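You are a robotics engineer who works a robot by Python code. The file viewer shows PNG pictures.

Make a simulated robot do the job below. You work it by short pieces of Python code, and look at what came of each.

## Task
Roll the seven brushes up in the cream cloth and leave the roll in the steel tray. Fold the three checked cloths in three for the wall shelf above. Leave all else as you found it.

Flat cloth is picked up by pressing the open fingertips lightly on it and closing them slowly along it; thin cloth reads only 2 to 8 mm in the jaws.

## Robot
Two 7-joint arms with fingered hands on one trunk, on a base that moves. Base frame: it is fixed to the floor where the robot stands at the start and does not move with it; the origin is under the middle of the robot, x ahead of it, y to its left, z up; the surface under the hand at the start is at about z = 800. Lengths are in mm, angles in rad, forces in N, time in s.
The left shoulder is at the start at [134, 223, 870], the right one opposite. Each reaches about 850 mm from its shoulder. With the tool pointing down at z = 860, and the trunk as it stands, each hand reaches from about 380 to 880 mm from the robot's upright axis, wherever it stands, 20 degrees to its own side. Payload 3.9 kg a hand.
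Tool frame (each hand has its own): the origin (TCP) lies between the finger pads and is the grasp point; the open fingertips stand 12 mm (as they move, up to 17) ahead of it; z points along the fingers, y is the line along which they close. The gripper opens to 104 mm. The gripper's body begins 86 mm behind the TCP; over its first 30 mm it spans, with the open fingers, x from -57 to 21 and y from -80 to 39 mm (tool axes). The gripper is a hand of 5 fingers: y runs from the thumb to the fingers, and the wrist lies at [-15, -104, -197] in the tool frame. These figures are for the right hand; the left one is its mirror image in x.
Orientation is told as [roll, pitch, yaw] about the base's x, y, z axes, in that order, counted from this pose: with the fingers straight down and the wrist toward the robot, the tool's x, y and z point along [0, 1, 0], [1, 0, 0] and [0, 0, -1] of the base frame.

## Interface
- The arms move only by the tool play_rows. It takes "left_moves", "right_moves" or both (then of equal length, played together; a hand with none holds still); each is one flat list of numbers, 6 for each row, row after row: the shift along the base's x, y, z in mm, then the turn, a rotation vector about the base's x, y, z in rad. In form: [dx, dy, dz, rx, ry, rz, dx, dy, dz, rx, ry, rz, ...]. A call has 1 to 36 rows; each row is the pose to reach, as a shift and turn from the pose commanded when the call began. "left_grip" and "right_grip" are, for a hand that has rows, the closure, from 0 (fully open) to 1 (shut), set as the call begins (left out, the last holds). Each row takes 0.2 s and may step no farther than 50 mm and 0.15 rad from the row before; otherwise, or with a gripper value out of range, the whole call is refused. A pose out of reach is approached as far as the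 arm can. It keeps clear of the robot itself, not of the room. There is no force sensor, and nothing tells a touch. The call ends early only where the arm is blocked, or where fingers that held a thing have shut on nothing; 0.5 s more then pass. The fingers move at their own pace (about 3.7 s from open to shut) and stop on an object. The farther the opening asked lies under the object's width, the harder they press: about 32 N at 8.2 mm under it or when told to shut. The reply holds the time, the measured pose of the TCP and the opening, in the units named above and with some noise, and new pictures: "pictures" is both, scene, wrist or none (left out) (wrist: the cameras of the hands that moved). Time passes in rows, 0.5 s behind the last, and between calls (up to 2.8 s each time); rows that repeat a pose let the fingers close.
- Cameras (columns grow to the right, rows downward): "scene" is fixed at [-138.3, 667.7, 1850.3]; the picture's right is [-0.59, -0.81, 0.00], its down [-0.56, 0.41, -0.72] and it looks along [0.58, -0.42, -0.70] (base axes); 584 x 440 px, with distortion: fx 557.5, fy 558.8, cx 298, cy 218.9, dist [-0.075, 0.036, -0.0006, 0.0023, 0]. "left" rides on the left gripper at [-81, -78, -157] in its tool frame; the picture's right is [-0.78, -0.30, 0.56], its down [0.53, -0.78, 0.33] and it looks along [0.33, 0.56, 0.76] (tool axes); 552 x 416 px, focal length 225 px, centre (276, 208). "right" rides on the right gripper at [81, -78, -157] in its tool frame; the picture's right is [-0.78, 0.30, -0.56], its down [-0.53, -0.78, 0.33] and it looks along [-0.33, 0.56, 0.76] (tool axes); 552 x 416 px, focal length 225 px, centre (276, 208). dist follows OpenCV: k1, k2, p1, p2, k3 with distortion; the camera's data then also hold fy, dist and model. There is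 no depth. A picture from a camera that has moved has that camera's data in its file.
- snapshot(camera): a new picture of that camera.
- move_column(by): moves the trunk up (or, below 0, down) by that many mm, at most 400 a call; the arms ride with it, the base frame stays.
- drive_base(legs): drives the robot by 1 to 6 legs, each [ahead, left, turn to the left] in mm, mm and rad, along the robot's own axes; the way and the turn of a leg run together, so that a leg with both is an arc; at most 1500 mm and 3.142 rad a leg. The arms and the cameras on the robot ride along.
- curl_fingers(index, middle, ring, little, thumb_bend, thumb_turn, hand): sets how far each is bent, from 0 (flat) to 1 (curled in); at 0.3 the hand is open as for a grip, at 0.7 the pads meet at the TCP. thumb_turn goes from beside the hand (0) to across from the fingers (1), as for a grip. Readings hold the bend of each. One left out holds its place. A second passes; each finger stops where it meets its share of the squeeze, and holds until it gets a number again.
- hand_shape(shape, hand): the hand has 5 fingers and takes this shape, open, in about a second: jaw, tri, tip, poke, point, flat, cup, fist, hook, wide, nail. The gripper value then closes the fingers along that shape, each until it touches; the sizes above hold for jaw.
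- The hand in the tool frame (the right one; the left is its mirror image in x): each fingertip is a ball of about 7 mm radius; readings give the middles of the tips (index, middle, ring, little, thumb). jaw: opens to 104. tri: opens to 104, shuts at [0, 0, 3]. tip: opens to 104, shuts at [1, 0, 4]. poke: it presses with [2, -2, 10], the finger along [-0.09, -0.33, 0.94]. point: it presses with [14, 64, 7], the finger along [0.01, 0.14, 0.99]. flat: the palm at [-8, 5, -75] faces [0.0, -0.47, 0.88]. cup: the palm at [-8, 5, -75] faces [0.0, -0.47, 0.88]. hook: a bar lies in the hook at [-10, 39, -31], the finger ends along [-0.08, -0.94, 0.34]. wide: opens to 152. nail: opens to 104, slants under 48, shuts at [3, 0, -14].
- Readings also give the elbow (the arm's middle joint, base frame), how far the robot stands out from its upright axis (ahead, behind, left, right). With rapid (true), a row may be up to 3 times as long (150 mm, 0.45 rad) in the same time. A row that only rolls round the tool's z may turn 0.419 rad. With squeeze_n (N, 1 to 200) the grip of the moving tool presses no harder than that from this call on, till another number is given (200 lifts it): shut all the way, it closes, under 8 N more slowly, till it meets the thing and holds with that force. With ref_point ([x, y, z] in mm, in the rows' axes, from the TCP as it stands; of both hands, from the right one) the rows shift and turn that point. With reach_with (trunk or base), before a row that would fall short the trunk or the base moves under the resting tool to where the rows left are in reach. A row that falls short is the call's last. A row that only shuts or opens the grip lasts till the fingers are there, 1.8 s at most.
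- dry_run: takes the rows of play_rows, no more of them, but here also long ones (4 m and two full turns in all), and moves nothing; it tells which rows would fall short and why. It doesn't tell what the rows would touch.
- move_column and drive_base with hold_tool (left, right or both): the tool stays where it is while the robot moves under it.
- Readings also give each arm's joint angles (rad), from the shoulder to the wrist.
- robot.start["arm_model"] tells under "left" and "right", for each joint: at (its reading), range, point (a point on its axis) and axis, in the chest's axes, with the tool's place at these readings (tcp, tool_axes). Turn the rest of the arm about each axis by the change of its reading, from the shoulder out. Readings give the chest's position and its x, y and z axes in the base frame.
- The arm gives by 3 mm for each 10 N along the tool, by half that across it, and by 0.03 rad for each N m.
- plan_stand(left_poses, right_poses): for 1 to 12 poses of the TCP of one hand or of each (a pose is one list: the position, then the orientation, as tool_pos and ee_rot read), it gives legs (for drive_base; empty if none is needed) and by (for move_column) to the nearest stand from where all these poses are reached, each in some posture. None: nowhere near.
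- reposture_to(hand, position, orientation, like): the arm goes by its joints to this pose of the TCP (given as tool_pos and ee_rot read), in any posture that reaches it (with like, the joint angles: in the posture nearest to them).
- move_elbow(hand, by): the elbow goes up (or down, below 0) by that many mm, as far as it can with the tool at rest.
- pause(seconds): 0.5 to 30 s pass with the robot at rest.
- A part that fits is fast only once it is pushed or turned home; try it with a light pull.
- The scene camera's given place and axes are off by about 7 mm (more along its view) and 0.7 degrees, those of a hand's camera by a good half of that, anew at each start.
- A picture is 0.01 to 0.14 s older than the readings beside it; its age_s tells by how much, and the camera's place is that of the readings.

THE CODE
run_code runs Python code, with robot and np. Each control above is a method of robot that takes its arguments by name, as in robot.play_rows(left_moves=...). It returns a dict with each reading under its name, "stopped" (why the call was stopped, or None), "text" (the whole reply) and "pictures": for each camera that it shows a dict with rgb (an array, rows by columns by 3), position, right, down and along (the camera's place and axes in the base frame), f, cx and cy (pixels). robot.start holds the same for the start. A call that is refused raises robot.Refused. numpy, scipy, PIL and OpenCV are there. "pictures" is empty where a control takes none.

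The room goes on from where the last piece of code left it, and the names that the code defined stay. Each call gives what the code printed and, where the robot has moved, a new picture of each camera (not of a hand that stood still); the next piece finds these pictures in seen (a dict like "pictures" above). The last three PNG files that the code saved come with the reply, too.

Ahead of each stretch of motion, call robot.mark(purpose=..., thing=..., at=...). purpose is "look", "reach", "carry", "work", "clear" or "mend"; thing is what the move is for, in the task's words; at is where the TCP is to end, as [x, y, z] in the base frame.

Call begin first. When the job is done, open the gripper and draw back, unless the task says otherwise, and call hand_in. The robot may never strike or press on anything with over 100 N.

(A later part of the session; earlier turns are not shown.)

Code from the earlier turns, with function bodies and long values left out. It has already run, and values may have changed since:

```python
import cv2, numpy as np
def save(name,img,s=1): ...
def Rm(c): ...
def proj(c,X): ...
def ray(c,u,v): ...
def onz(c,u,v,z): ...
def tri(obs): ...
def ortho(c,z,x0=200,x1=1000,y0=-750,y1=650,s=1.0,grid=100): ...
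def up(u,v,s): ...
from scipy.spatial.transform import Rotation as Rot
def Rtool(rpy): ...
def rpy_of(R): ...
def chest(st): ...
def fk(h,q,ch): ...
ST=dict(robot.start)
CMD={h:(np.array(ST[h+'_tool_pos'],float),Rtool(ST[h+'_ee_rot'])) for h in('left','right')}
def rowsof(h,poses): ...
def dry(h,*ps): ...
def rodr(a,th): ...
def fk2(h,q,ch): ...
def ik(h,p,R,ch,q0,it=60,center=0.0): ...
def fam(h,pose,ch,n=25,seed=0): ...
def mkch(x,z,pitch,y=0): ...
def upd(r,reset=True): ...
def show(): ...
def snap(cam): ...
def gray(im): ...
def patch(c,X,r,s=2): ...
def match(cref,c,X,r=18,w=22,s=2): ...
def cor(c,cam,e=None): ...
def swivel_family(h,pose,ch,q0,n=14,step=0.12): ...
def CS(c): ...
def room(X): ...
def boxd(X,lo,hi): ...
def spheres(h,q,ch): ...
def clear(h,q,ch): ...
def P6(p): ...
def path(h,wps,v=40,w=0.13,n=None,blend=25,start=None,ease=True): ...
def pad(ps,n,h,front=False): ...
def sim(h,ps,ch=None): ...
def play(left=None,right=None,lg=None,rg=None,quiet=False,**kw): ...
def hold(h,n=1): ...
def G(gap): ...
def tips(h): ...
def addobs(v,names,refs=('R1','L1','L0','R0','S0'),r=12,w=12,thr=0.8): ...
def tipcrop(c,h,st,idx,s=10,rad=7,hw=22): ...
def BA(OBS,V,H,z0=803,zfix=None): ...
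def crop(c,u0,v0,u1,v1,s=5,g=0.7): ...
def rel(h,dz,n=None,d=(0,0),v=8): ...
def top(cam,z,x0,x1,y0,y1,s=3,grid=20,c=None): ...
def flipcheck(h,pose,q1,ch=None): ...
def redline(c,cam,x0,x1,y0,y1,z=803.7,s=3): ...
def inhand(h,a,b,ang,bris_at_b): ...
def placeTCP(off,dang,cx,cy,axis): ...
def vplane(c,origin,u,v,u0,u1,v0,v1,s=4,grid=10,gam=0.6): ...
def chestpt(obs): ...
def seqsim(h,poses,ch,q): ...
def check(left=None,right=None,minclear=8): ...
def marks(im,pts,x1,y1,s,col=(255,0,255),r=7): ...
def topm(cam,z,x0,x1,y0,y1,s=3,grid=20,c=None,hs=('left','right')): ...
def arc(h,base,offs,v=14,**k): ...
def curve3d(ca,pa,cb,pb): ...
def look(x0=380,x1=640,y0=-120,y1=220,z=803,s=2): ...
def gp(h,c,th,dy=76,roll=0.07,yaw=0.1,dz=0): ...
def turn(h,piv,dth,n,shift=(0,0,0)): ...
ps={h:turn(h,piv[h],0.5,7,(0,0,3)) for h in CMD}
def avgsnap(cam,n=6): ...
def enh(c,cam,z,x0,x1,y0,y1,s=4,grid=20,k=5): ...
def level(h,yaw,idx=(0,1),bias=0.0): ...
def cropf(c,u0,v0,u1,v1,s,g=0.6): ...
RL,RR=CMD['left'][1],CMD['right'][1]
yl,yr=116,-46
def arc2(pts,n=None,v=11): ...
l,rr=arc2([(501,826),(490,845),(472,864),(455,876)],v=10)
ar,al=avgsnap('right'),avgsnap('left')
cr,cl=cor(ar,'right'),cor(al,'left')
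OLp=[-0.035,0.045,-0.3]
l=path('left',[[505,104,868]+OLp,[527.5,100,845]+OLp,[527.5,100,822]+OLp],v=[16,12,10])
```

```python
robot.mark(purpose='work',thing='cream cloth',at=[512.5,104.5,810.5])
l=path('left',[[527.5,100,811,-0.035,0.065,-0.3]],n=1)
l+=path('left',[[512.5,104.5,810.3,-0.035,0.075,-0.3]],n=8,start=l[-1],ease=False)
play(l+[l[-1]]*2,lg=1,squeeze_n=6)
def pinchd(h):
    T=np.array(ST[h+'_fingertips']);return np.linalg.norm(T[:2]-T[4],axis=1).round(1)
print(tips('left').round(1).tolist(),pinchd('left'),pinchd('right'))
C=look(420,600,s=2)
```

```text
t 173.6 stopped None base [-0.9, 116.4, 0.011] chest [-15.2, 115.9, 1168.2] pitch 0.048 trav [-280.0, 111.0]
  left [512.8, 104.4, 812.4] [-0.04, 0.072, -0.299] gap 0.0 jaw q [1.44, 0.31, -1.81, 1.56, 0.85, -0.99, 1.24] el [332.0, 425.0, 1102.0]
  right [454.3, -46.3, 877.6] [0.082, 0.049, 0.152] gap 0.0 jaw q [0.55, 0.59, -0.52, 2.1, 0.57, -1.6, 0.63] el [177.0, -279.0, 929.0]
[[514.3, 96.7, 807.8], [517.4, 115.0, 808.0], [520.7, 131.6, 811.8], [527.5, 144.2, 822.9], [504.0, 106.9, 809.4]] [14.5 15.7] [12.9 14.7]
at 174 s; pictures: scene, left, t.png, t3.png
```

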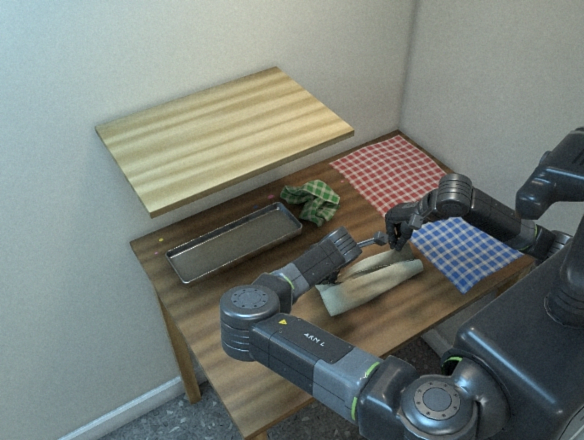

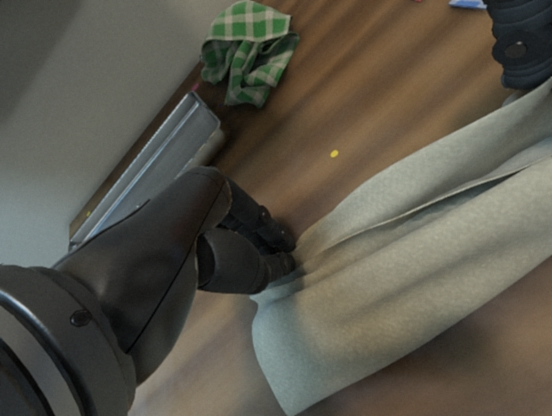

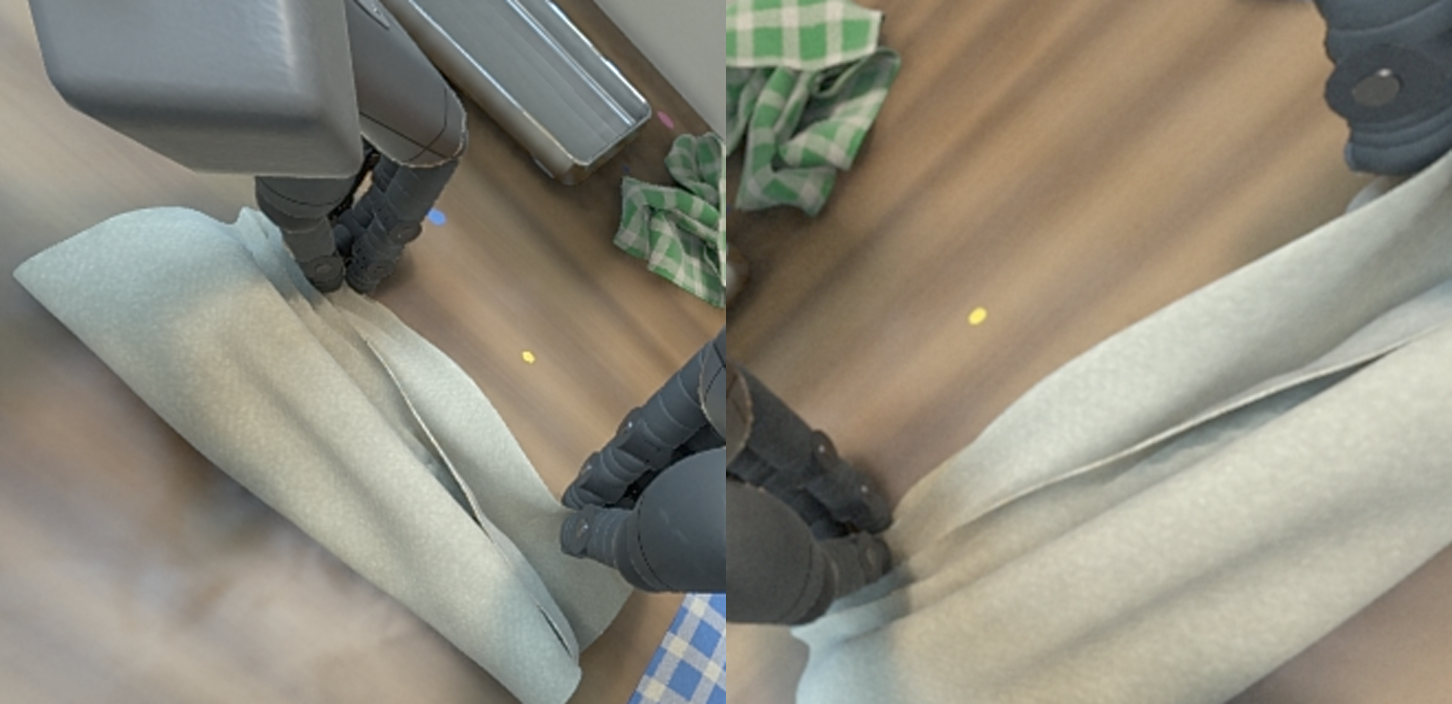

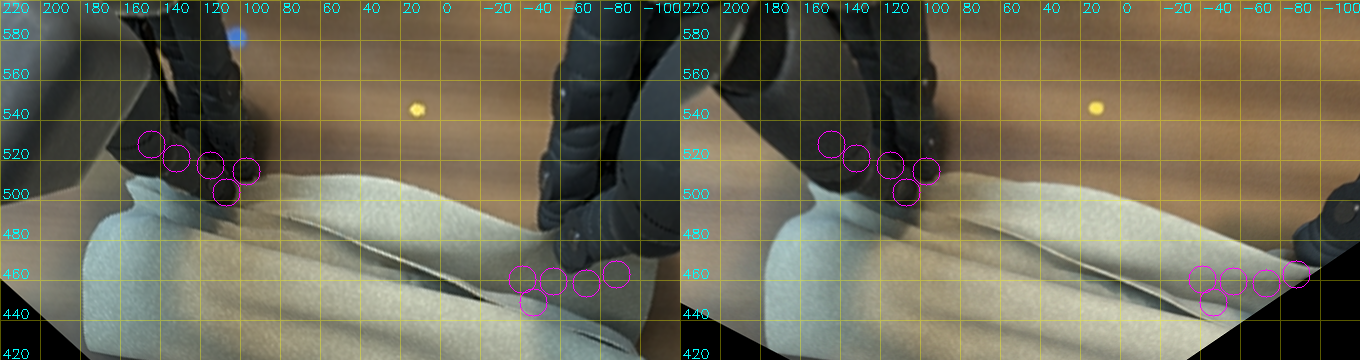

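```python
OLq=[-0.035,0.05,-0.2]
robot.mark(purpose='work',thing='cream cloth',at=[466,132,874])
l=path('left',[[508,107,826]+OLq,[495,117,848]+OLq,[466,132,874]+OLq],v=10)
if check(l): play(l,squeeze_n=15)
print(pinchd('left'),pinchd('right'))
C=look(360,560,s=2)
```

```text
left 11 {'clear': (48, 'table', 'knuck'), 'err': np.float64(0.2), 'margin': np.float64(0.63), 'q': [1.54, 0.44, -1.76, 1.88, 0.84, -1.21, 1.43], 'el': [323.0, 464.0, 1136.0]}
['every row is in reach']
t 176.1 stopped None base [-0.9, 116.4, 0.011] chest [-15.4, 116.1, 1169.2] pitch 0.047 trav [-280.0, 111.0]
  left [465.0, 131.4, 874.1] [-0.04, 0.049, -0.201] gap 0.0 jaw q [1.53, 0.44, -1.76, 1.89, 0.82, -1.2, 1.44] el [322.0, 465.0, 1133.0]
  right [454.2, -45.3, 877.7] [0.082, 0.049, 0.152] gap 0.0 jaw q [0.55, 0.59, -0.52, 2.09, 0.57, -1.59, 0.63] el [177.0, -279.0, 929.0]
[13.8 14.3] [12.9 14.7]
at 176 s; pictures: scene, left, t.png, t3.png
```

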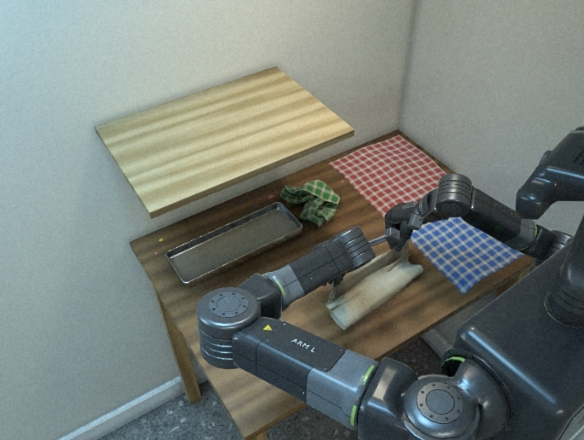

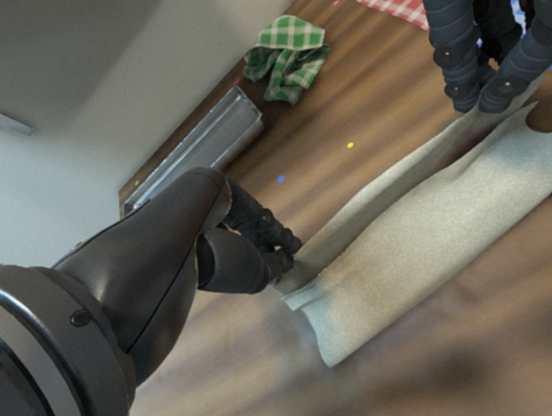

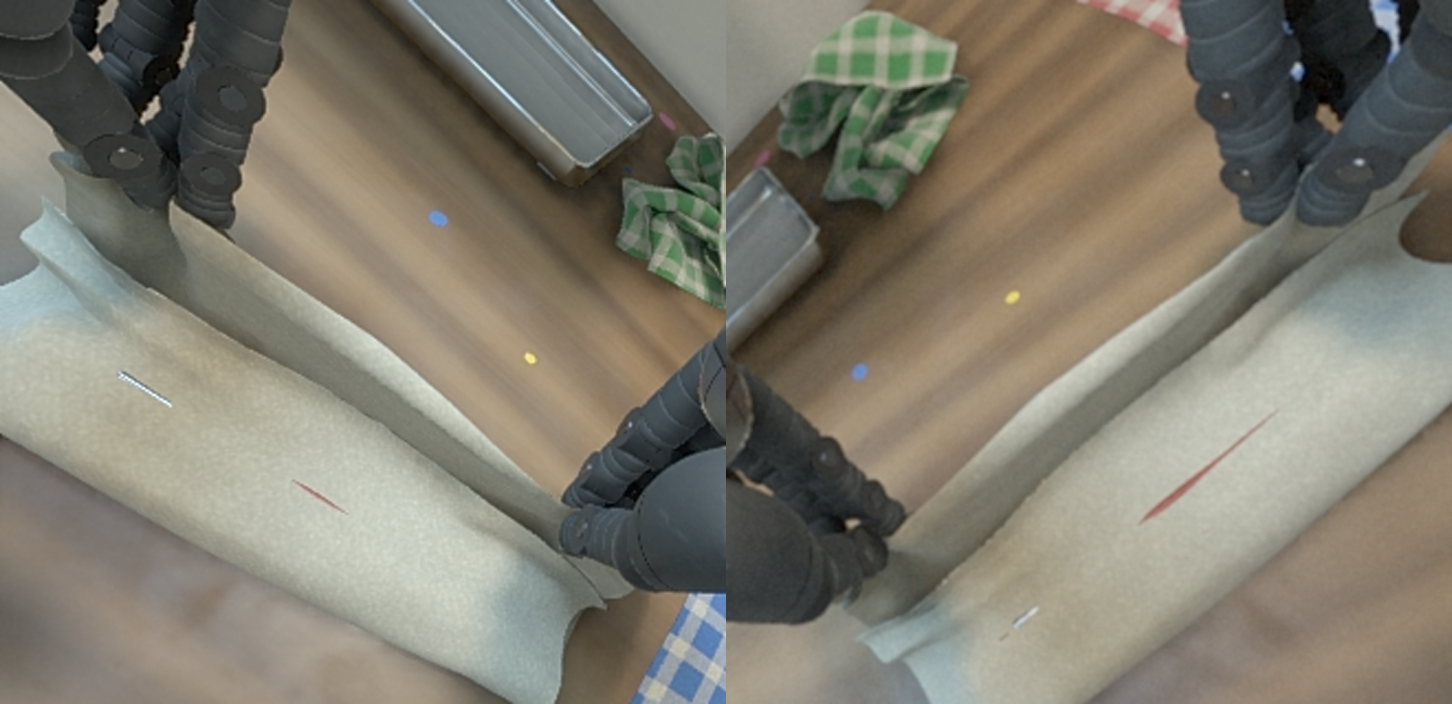

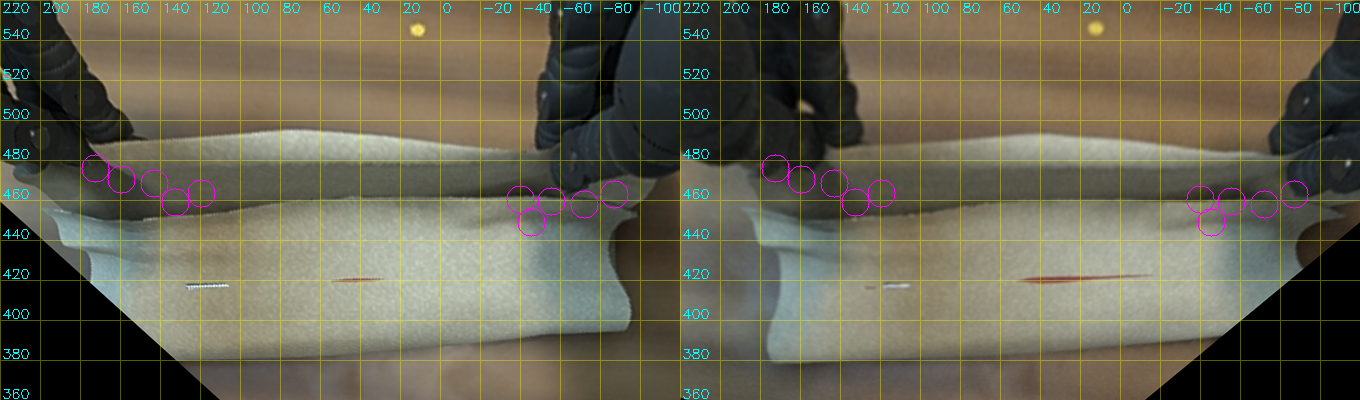

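```python
RL,RR=CMD['left'][1],CMD['right'][1]
Q=lambda a:Rot.from_rotvec([0,a,0]).as_matrix()
pts=[(438,881,0),(410,877,-0.05),(388,864,-0.12),(376,848,-0.2)]
l=path('left',[(np.array([x-3,133,z]),Q(a)@RL) for x,z,a in pts],v=10);rr=path('right',[(np.array([x+3,-45,z+1]),Q(a)@RR) for x,z,a in pts],n=len(l))
robot.mark(purpose='work',thing='cream cloth',at=[373,133,848])
if check(l,rr): play(l,rr,squeeze_n=15)
print(pinchd('left'),pinchd('right'))
C=look(300,500,s=2)
```

```text
left 13 {'clear': (84, 'table', 'knuck'), 'err': np.float64(0.3), 'margin': np.float64(0.27), 'q': [1.42, 0.42, -1.91, 2.24, 0.38, -1.5, 1.79], 'el': [319.0, 459.0, 1099.0]}
right 13 {'clear': (23, 'side', 'elbow'), 'err': np.float64(0.4), 'margin': np.float64(0.1), 'q': [0.19, 0.72, -0.54, 2.41, 0.24, -1.4, 0.77], 'el': [83.0, -314.0, 915.0]}
['every row is in reach']
t 179.2 stopped None base [-0.9, 116.4, 0.011] chest [-16.6, 115.8, 1169.8] pitch 0.046 trav [-280.0, 111.0]
  left [371.7, 132.7, 849.5] [0.005, -0.145, -0.201] gap 0.0 jaw q [1.42, 0.42, -1.92, 2.24, 0.37, -1.51, 1.8] el [319.0, 459.0, 1098.0]
  right [377.8, -44.2, 850.3] [0.054, -0.145, 0.155] gap 0.0 jaw q [0.18, 0.72, -0.53, 2.4, 0.25, -1.38, 0.76] el [80.0, -313.0, 916.0]
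[13.8 13.5] [12.9 14.7]
at 179 s; pictures: scene, right, left, t.png, t3.png
```

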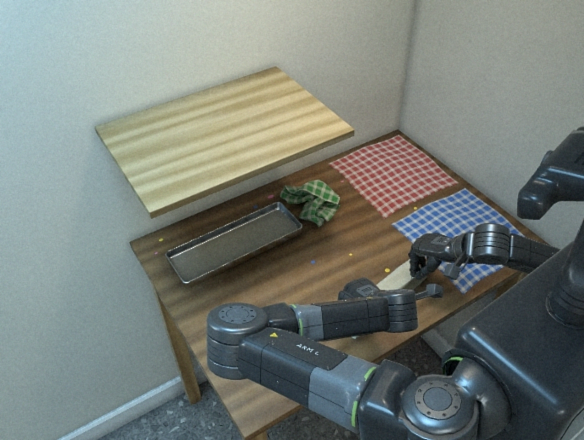

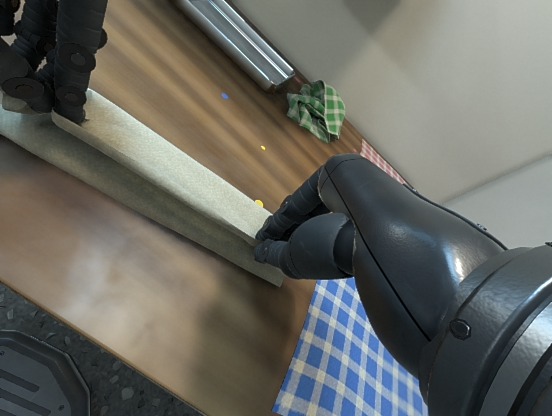

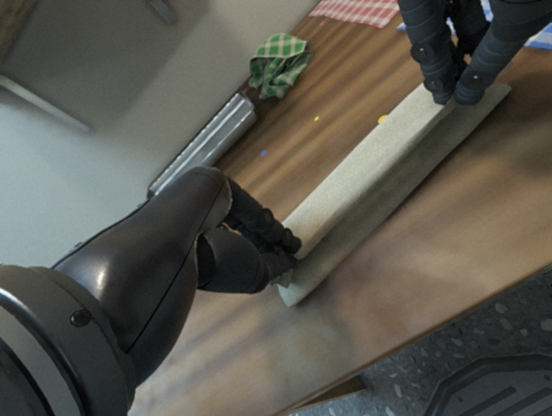

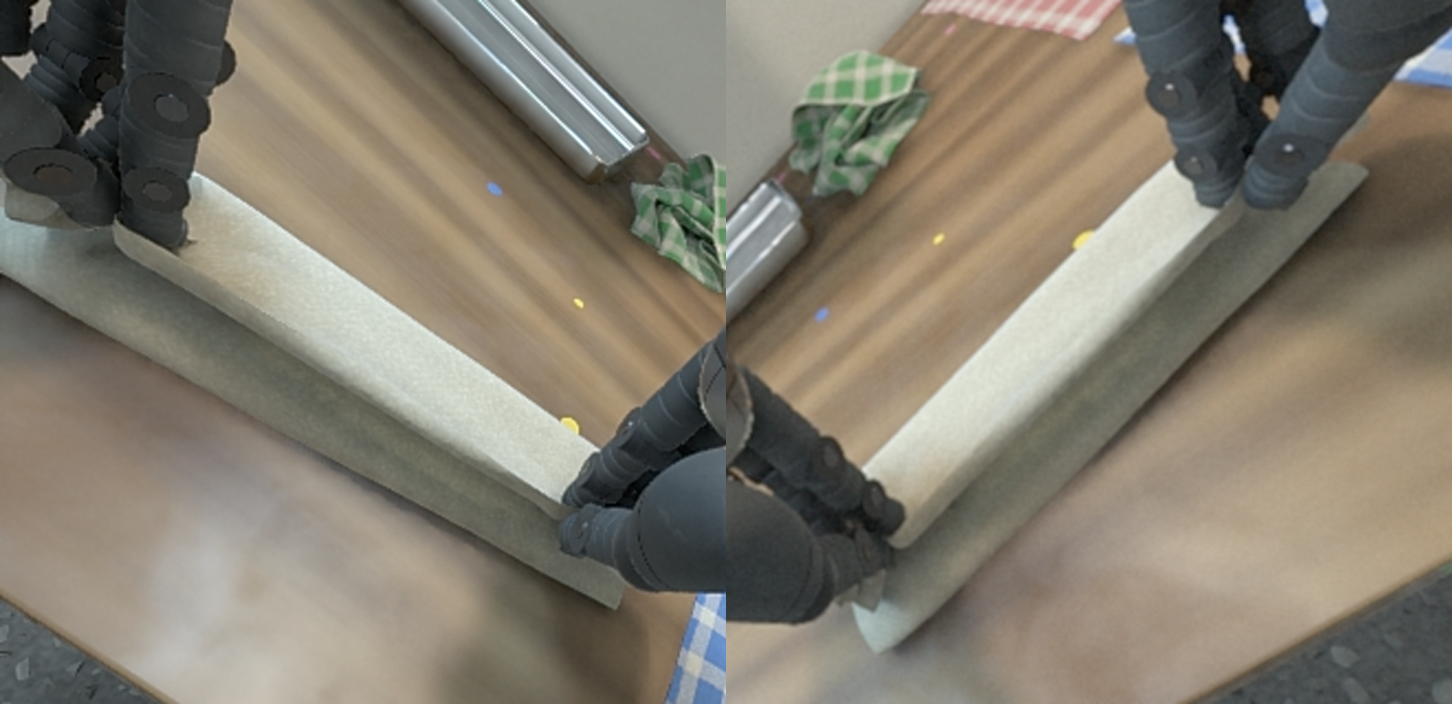

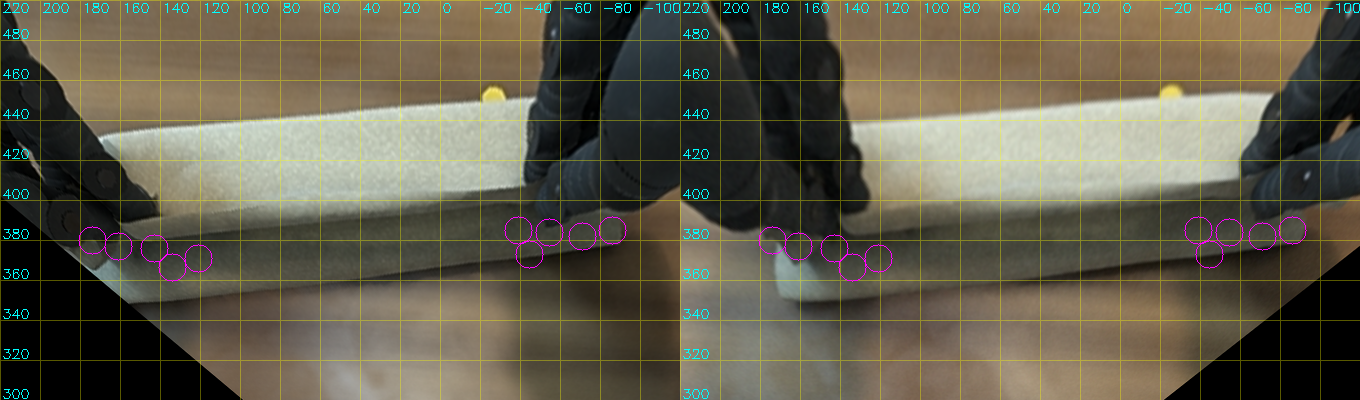

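```python
l=path('left',[(np.array([362,133,838.]),Q(-0.2)@RL)],n=3);rr=path('right',[(np.array([368,-43,838.]),Q(-0.2)@Rtool([0.08,0.05,0.05]))],n=3)
if check(l,rr):
    play(l,rr,quiet=True)
    robot.mark(purpose='clear',thing='cream cloth',at=[385,140,880])
    play(rel('left',1,n=1,d=(3,0)),rel('right',1,n=1,d=(3,0)),lg=G(24),rg=G(24),quiet=True)
    l=path('left',[(CMD['left'][0]+[4,3,26],CMD['left'][1]),[400,165,885,-0.03,0,-0.1]],v=[13,20]);rr=path('right',[(CMD['right'][0]+[4,-2,26],CMD['right'][1]),[425,-75,885,0.03,0,-0.02]],v=[13,20])
    if check(l,rr): play(l,rr)
    C=look(300,500,s=2)
```

```text
left 3 {'clear': (74, 'table', 'knuck'), 'err': np.float64(0.2), 'margin': np.float64(0.26), 'q': [1.4, 0.41, -1.94, 2.25, 0.34, -1.52, 1.82], 'el': [317.0, 456.0, 1091.0]}
right 3 {'clear': (27, 'side', 'elbow'), 'err': np.float64(0.3), 'margin': np.float64(0.09), 'q': [0.13, 0.67, -0.55, 2.42, 0.11, -1.43, 0.84], 'el': [67.0, -302.0, 902.0]}
['every row is in reach']
left 7 {'clear': (81, 'table', 'knuck'), 'err': np.float64(0.4), 'margin': np.float64(0.24), 'q': [1.54, 0.54, -1.79, 2.2, 0.71, -1.41, 1.69], 'el': [308.0, 494.0, 1138.0]}
right 7 {'clear': (37, 'side', 'elbow'), 'err': np.float64(0.4), 'margin': np.float64(0.07), 'q': [0.45, 0.61, -0.46, 2.26, 0.41, -1.72, 0.76], 'el': [152.0, -287.0, 919.0]}
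['every row is in reach']
t 183.9 stopped None base [-0.9, 116.4, 0.011] chest [-15.8, 116.1, 1168.7] pitch 0.047 trav [-280.0, 111.0]
  left [399.6, 164.8, 885.5] [-0.031, -0.002, -0.099] gap 24.3 jaw q [1.53, 0.54, -1.79, 2.2, 0.7, -1.42, 1.7] el [309.0, 495.0, 1133.0]
  right [424.6, -74.9, 885.5] [0.03, 0.002, -0.023] gap 24.3 jaw q [0.45, 0.62, -0.47, 2.26, 0.41, -1.71, 0.77] el [150.0, -288.0, 920.0]
at 184 s; pictures: scene, right, left, t.png, t3.png
```

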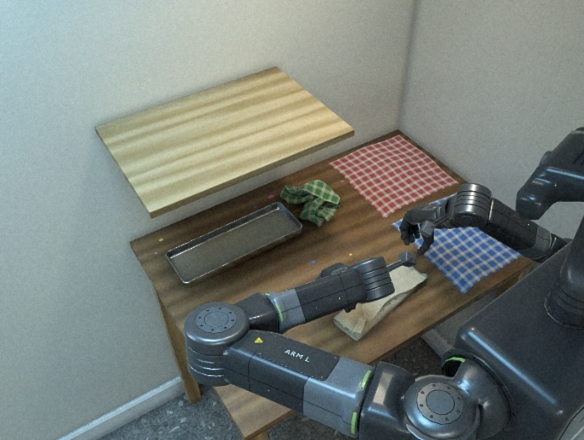

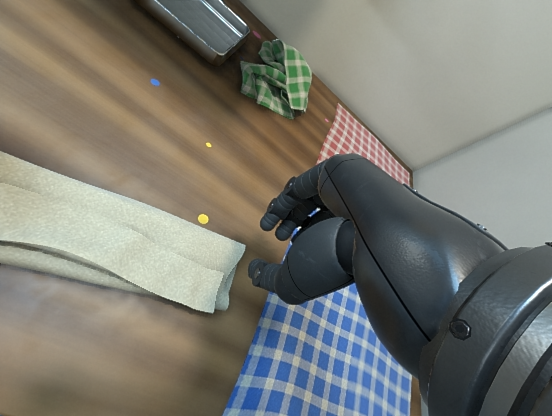

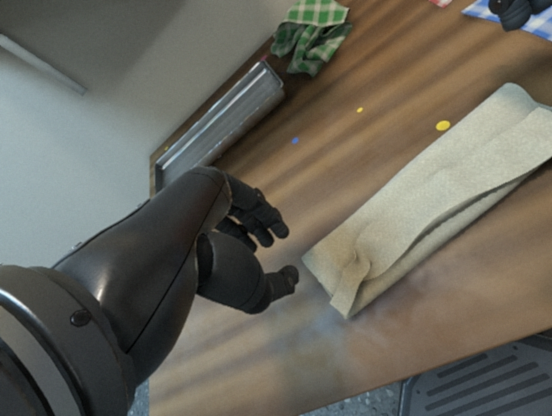

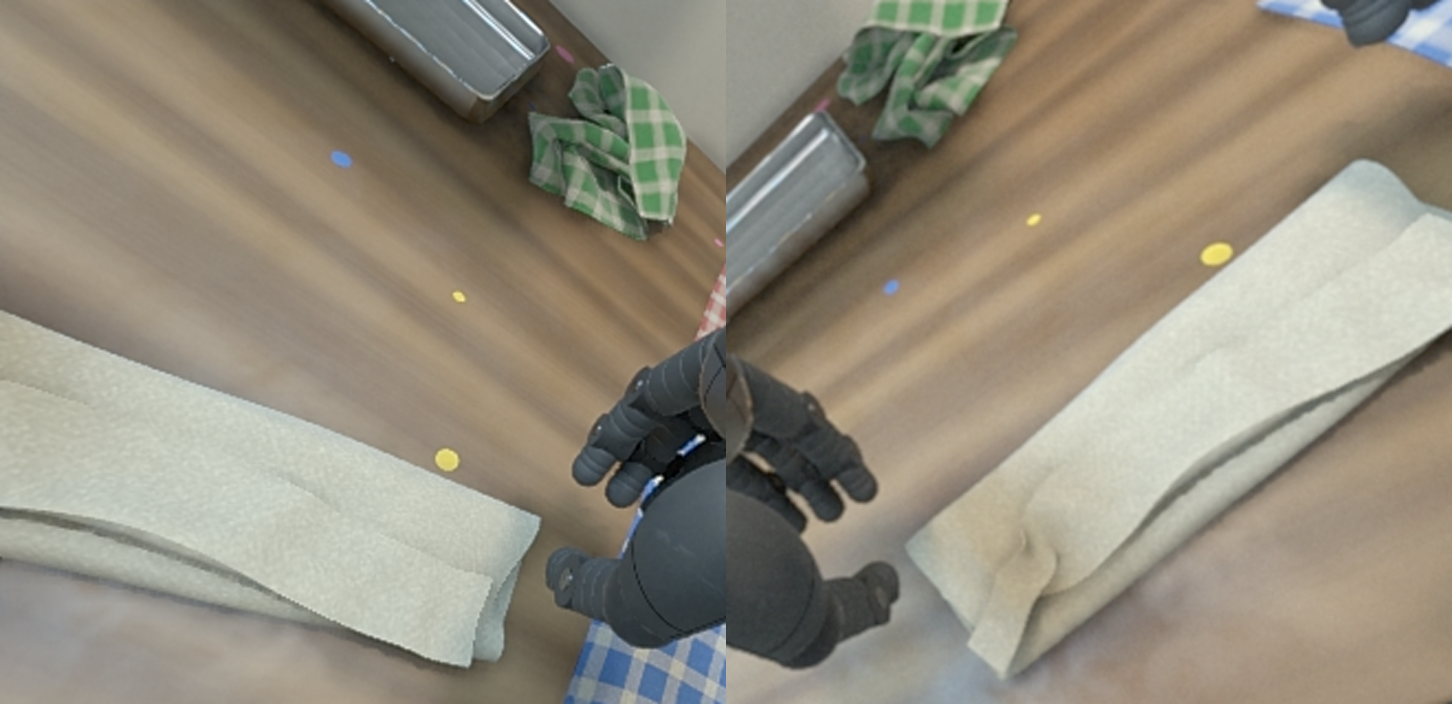

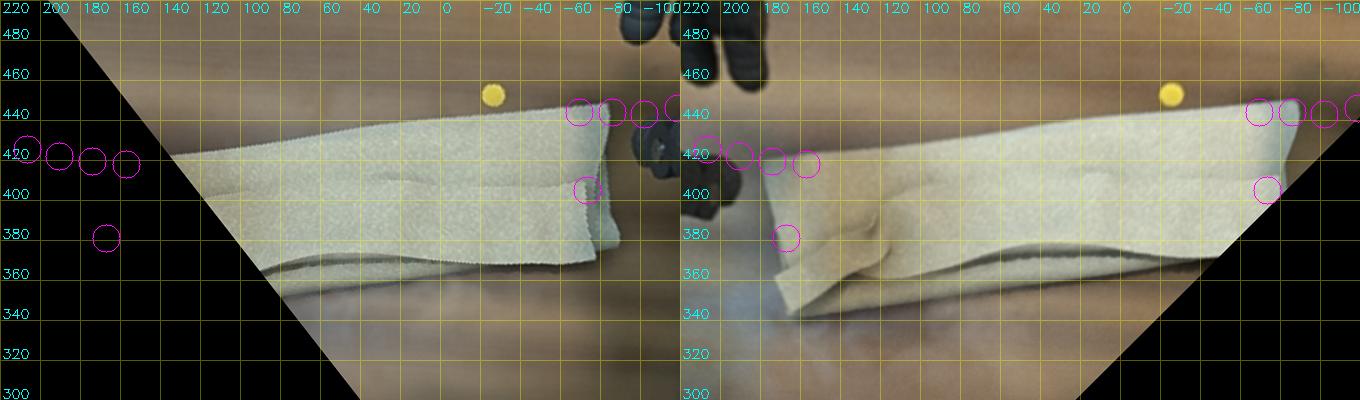

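```python
import inspect
show()
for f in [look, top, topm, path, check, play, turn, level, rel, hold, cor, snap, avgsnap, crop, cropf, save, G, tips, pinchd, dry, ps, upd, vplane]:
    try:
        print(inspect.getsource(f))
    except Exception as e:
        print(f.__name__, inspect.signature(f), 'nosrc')
```

```text
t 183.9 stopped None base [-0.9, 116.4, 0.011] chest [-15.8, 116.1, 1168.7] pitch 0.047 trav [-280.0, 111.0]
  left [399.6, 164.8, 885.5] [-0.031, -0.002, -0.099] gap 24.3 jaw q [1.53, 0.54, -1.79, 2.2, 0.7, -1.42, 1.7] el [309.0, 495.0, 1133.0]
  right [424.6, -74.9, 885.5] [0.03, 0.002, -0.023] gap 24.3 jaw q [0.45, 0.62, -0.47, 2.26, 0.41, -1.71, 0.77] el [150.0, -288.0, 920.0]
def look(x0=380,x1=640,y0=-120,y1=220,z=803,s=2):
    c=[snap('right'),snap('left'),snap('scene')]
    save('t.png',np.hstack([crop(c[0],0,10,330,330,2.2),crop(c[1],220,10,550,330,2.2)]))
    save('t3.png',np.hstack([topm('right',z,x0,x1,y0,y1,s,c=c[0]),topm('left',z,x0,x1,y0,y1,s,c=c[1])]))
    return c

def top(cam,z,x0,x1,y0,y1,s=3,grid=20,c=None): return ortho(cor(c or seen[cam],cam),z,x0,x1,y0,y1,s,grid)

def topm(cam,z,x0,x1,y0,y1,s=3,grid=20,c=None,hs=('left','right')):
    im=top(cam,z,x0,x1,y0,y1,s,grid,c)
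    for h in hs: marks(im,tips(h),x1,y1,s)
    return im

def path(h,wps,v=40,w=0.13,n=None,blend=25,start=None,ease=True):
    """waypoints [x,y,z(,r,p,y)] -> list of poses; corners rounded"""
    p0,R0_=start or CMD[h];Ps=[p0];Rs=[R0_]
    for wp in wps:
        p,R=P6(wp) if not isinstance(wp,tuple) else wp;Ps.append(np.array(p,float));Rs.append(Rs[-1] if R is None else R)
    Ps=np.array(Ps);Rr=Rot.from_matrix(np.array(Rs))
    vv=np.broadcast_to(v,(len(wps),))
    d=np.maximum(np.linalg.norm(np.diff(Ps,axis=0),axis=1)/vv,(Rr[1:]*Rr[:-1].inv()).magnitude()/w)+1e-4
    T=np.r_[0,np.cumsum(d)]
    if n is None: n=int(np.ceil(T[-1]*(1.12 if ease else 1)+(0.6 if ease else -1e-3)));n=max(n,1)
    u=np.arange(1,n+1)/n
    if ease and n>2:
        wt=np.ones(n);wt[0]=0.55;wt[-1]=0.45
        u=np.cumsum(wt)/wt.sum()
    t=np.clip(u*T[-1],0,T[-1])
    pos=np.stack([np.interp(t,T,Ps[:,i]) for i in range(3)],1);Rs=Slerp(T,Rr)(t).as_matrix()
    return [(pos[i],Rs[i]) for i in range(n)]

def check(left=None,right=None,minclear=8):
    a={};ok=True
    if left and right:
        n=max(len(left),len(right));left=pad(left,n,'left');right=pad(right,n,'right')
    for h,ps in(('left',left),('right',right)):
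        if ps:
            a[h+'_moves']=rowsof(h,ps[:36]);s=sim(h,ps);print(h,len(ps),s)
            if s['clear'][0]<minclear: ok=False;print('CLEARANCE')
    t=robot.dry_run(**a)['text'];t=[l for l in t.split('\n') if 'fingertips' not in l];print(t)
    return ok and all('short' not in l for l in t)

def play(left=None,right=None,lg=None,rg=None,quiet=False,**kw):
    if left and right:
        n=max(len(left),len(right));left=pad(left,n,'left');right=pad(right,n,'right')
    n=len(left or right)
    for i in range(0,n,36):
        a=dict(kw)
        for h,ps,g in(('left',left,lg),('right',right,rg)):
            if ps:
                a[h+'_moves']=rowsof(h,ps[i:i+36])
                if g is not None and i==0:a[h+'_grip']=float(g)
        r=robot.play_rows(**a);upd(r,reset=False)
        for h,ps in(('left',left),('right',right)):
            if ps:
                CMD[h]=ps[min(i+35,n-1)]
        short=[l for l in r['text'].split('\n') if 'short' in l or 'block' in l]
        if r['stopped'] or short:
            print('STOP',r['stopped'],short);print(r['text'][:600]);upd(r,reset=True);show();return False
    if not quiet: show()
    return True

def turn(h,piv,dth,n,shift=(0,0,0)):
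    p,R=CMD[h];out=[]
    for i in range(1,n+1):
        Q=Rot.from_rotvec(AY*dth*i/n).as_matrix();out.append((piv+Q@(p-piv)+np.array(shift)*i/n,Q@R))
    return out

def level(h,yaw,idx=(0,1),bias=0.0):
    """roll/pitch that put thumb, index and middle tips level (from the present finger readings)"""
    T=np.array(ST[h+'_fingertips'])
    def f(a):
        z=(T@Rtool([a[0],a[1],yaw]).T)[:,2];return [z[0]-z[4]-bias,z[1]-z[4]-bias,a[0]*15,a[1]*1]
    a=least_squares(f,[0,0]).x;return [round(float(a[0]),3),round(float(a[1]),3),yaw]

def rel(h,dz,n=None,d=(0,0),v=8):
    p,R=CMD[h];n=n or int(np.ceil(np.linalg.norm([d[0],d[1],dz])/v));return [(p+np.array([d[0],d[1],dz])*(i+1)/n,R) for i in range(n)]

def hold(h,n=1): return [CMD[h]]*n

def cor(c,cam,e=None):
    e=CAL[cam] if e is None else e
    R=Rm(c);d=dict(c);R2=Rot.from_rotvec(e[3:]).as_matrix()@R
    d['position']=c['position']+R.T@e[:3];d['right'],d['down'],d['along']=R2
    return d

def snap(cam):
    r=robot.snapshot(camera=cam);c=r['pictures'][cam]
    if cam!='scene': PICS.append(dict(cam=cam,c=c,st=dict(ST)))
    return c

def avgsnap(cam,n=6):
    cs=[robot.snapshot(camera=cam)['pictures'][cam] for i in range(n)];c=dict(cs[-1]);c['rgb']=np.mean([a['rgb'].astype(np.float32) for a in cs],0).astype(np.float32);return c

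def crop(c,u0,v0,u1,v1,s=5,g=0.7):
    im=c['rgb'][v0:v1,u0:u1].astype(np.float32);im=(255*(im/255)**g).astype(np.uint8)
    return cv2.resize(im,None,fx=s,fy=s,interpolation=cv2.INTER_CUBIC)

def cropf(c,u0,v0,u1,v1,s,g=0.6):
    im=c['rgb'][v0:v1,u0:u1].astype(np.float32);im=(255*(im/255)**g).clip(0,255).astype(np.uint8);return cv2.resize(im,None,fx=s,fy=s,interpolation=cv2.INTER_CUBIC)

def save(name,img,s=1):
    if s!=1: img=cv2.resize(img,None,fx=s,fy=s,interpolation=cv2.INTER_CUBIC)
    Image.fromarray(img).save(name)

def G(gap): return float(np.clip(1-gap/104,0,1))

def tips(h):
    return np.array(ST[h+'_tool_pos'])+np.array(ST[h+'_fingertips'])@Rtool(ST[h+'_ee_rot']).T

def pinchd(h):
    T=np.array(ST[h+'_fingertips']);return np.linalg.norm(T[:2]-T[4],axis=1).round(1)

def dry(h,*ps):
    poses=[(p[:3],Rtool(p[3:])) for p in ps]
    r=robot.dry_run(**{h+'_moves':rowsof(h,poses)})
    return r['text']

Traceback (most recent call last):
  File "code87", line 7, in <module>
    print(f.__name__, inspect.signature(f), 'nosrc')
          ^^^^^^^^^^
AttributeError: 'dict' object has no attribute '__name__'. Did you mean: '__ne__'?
at 184 s; pictures: none, as the robot has not moved
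```

```python
print(type(ps))
cs=avgsnap('scene',6); cs['rgb']=cs['rgb'].astype(np.uint8)
save('s.png',crop(cs,0,0,584,440,2))
c=look(300,560,-130,220,815,2)
print(robot.snapshot(camera='scene')['text'][:1500])
```

```text
<class 'dict'>
taken
at 184 s; pictures: s.png, t.png, t3.png
```

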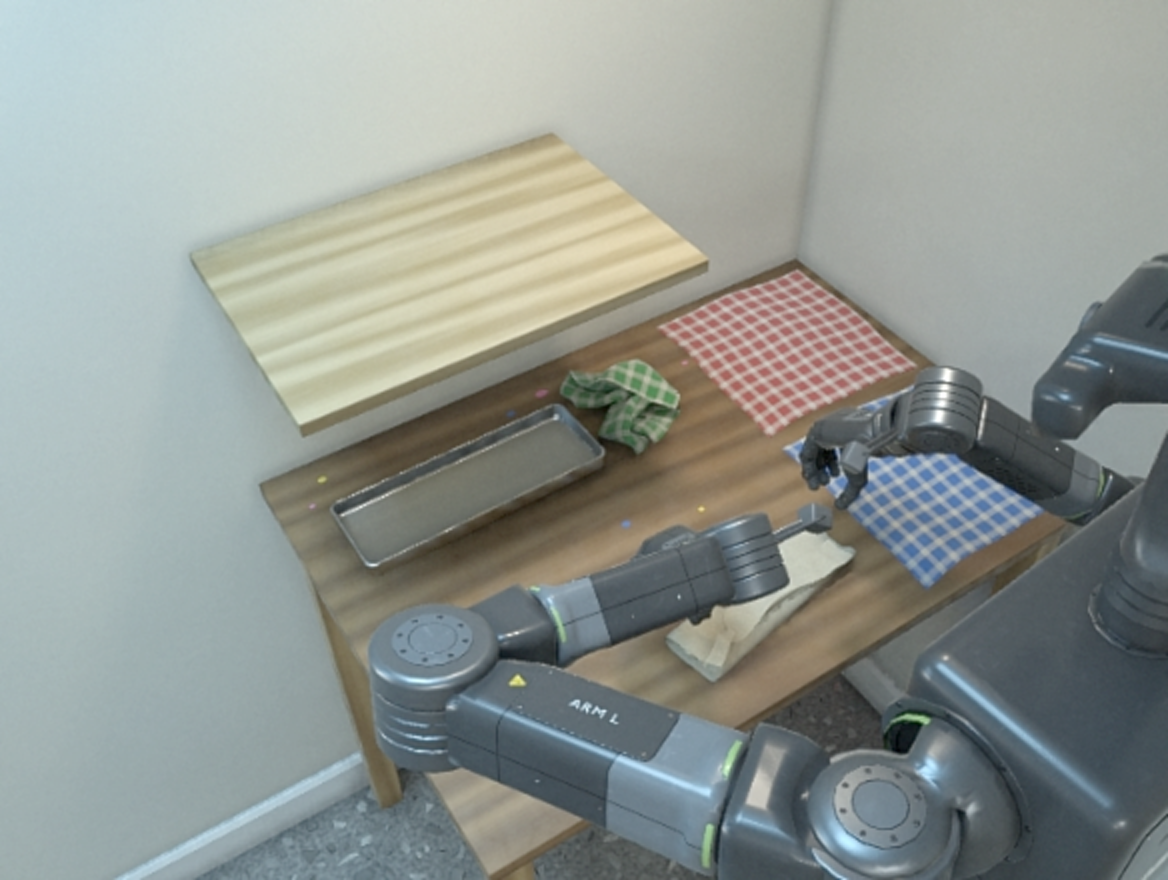

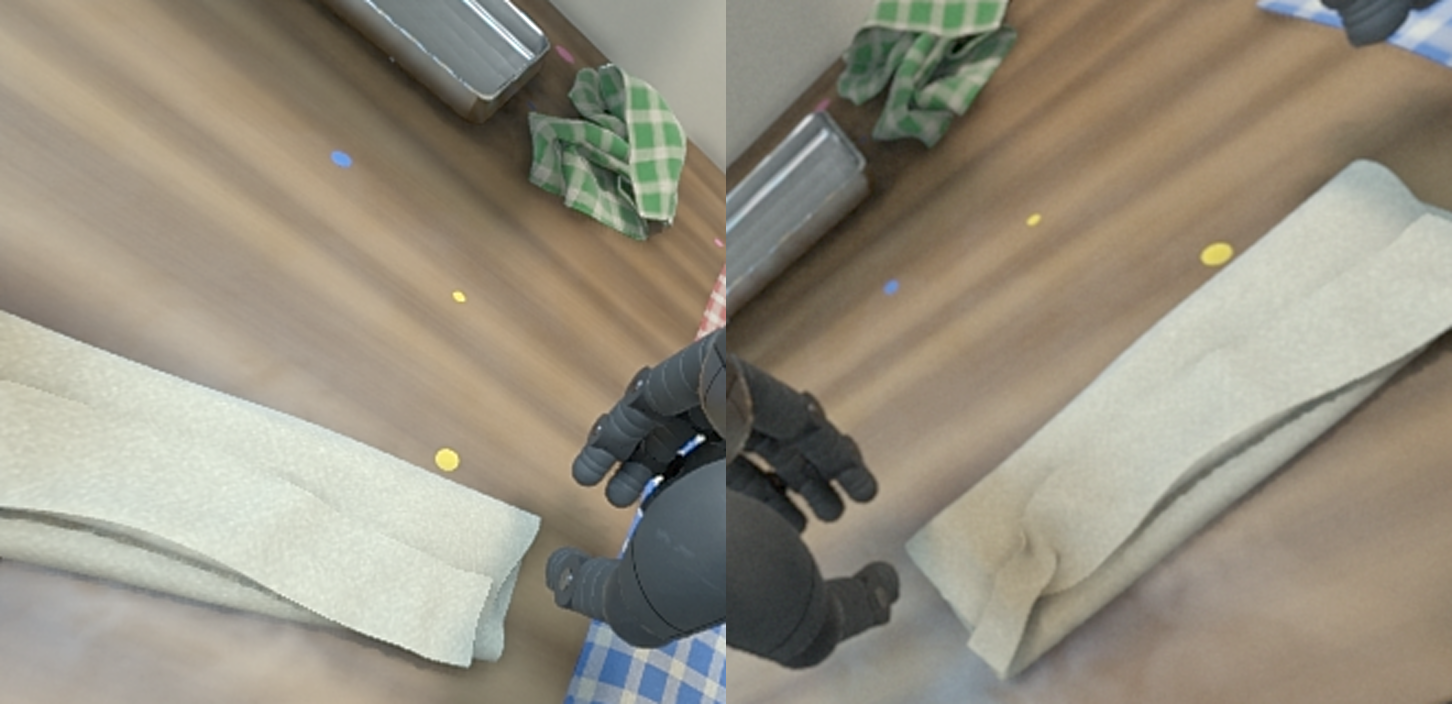

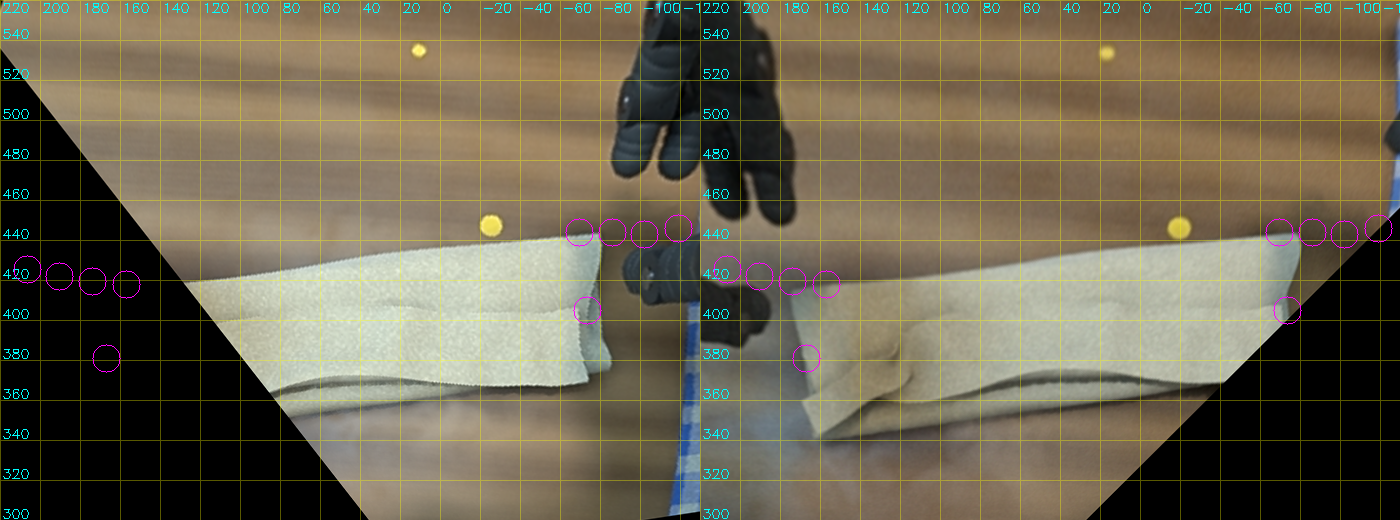

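```python
c0=robot.start['pictures']['scene']
save('s.png',top('scene',801,250,900,-450,500,1.3,50,c=c0))
cr=avgsnap('right',8);cl=avgsnap('left',8)
save('t.png',np.hstack([cropf(cr,170,200,290,330,6,0.9),cropf(cl,290,210,410,340,6,0.9)]))
save('t3.png',cropf(cl,460,60,552,190,7,0.9))
print(cr['position'],cl['position'])
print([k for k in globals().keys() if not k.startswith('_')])
```

```text
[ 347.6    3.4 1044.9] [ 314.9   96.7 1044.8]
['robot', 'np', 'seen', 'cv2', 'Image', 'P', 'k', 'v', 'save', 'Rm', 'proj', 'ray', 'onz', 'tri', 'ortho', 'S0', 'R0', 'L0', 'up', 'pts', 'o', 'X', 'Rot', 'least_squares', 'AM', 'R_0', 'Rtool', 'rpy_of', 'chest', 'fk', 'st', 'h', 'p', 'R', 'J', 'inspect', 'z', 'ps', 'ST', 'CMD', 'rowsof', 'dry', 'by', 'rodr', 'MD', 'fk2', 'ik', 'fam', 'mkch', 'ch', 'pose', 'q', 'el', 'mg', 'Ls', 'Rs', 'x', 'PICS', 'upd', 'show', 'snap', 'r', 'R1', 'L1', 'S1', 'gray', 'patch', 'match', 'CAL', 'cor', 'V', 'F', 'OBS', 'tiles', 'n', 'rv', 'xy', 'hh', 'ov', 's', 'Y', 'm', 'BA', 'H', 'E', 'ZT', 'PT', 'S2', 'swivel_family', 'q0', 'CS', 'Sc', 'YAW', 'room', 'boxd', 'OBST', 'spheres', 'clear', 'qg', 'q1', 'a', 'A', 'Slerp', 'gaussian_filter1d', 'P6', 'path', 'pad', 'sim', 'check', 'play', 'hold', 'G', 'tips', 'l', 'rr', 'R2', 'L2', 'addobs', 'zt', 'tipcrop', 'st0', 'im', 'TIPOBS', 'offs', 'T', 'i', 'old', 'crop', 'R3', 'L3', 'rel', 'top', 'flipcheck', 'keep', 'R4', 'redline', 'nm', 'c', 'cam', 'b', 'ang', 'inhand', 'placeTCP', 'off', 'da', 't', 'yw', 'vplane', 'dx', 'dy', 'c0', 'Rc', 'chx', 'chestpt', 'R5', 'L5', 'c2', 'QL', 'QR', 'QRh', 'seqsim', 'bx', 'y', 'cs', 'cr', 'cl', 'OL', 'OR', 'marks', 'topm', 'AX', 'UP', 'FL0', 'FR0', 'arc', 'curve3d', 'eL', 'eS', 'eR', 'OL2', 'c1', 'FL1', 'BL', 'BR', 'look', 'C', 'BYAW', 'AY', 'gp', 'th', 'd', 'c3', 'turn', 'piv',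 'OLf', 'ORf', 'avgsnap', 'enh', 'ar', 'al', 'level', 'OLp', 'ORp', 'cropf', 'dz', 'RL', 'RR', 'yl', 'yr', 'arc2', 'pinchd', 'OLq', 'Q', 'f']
at 184 s; pictures: s.png, t.png, t3.png
```

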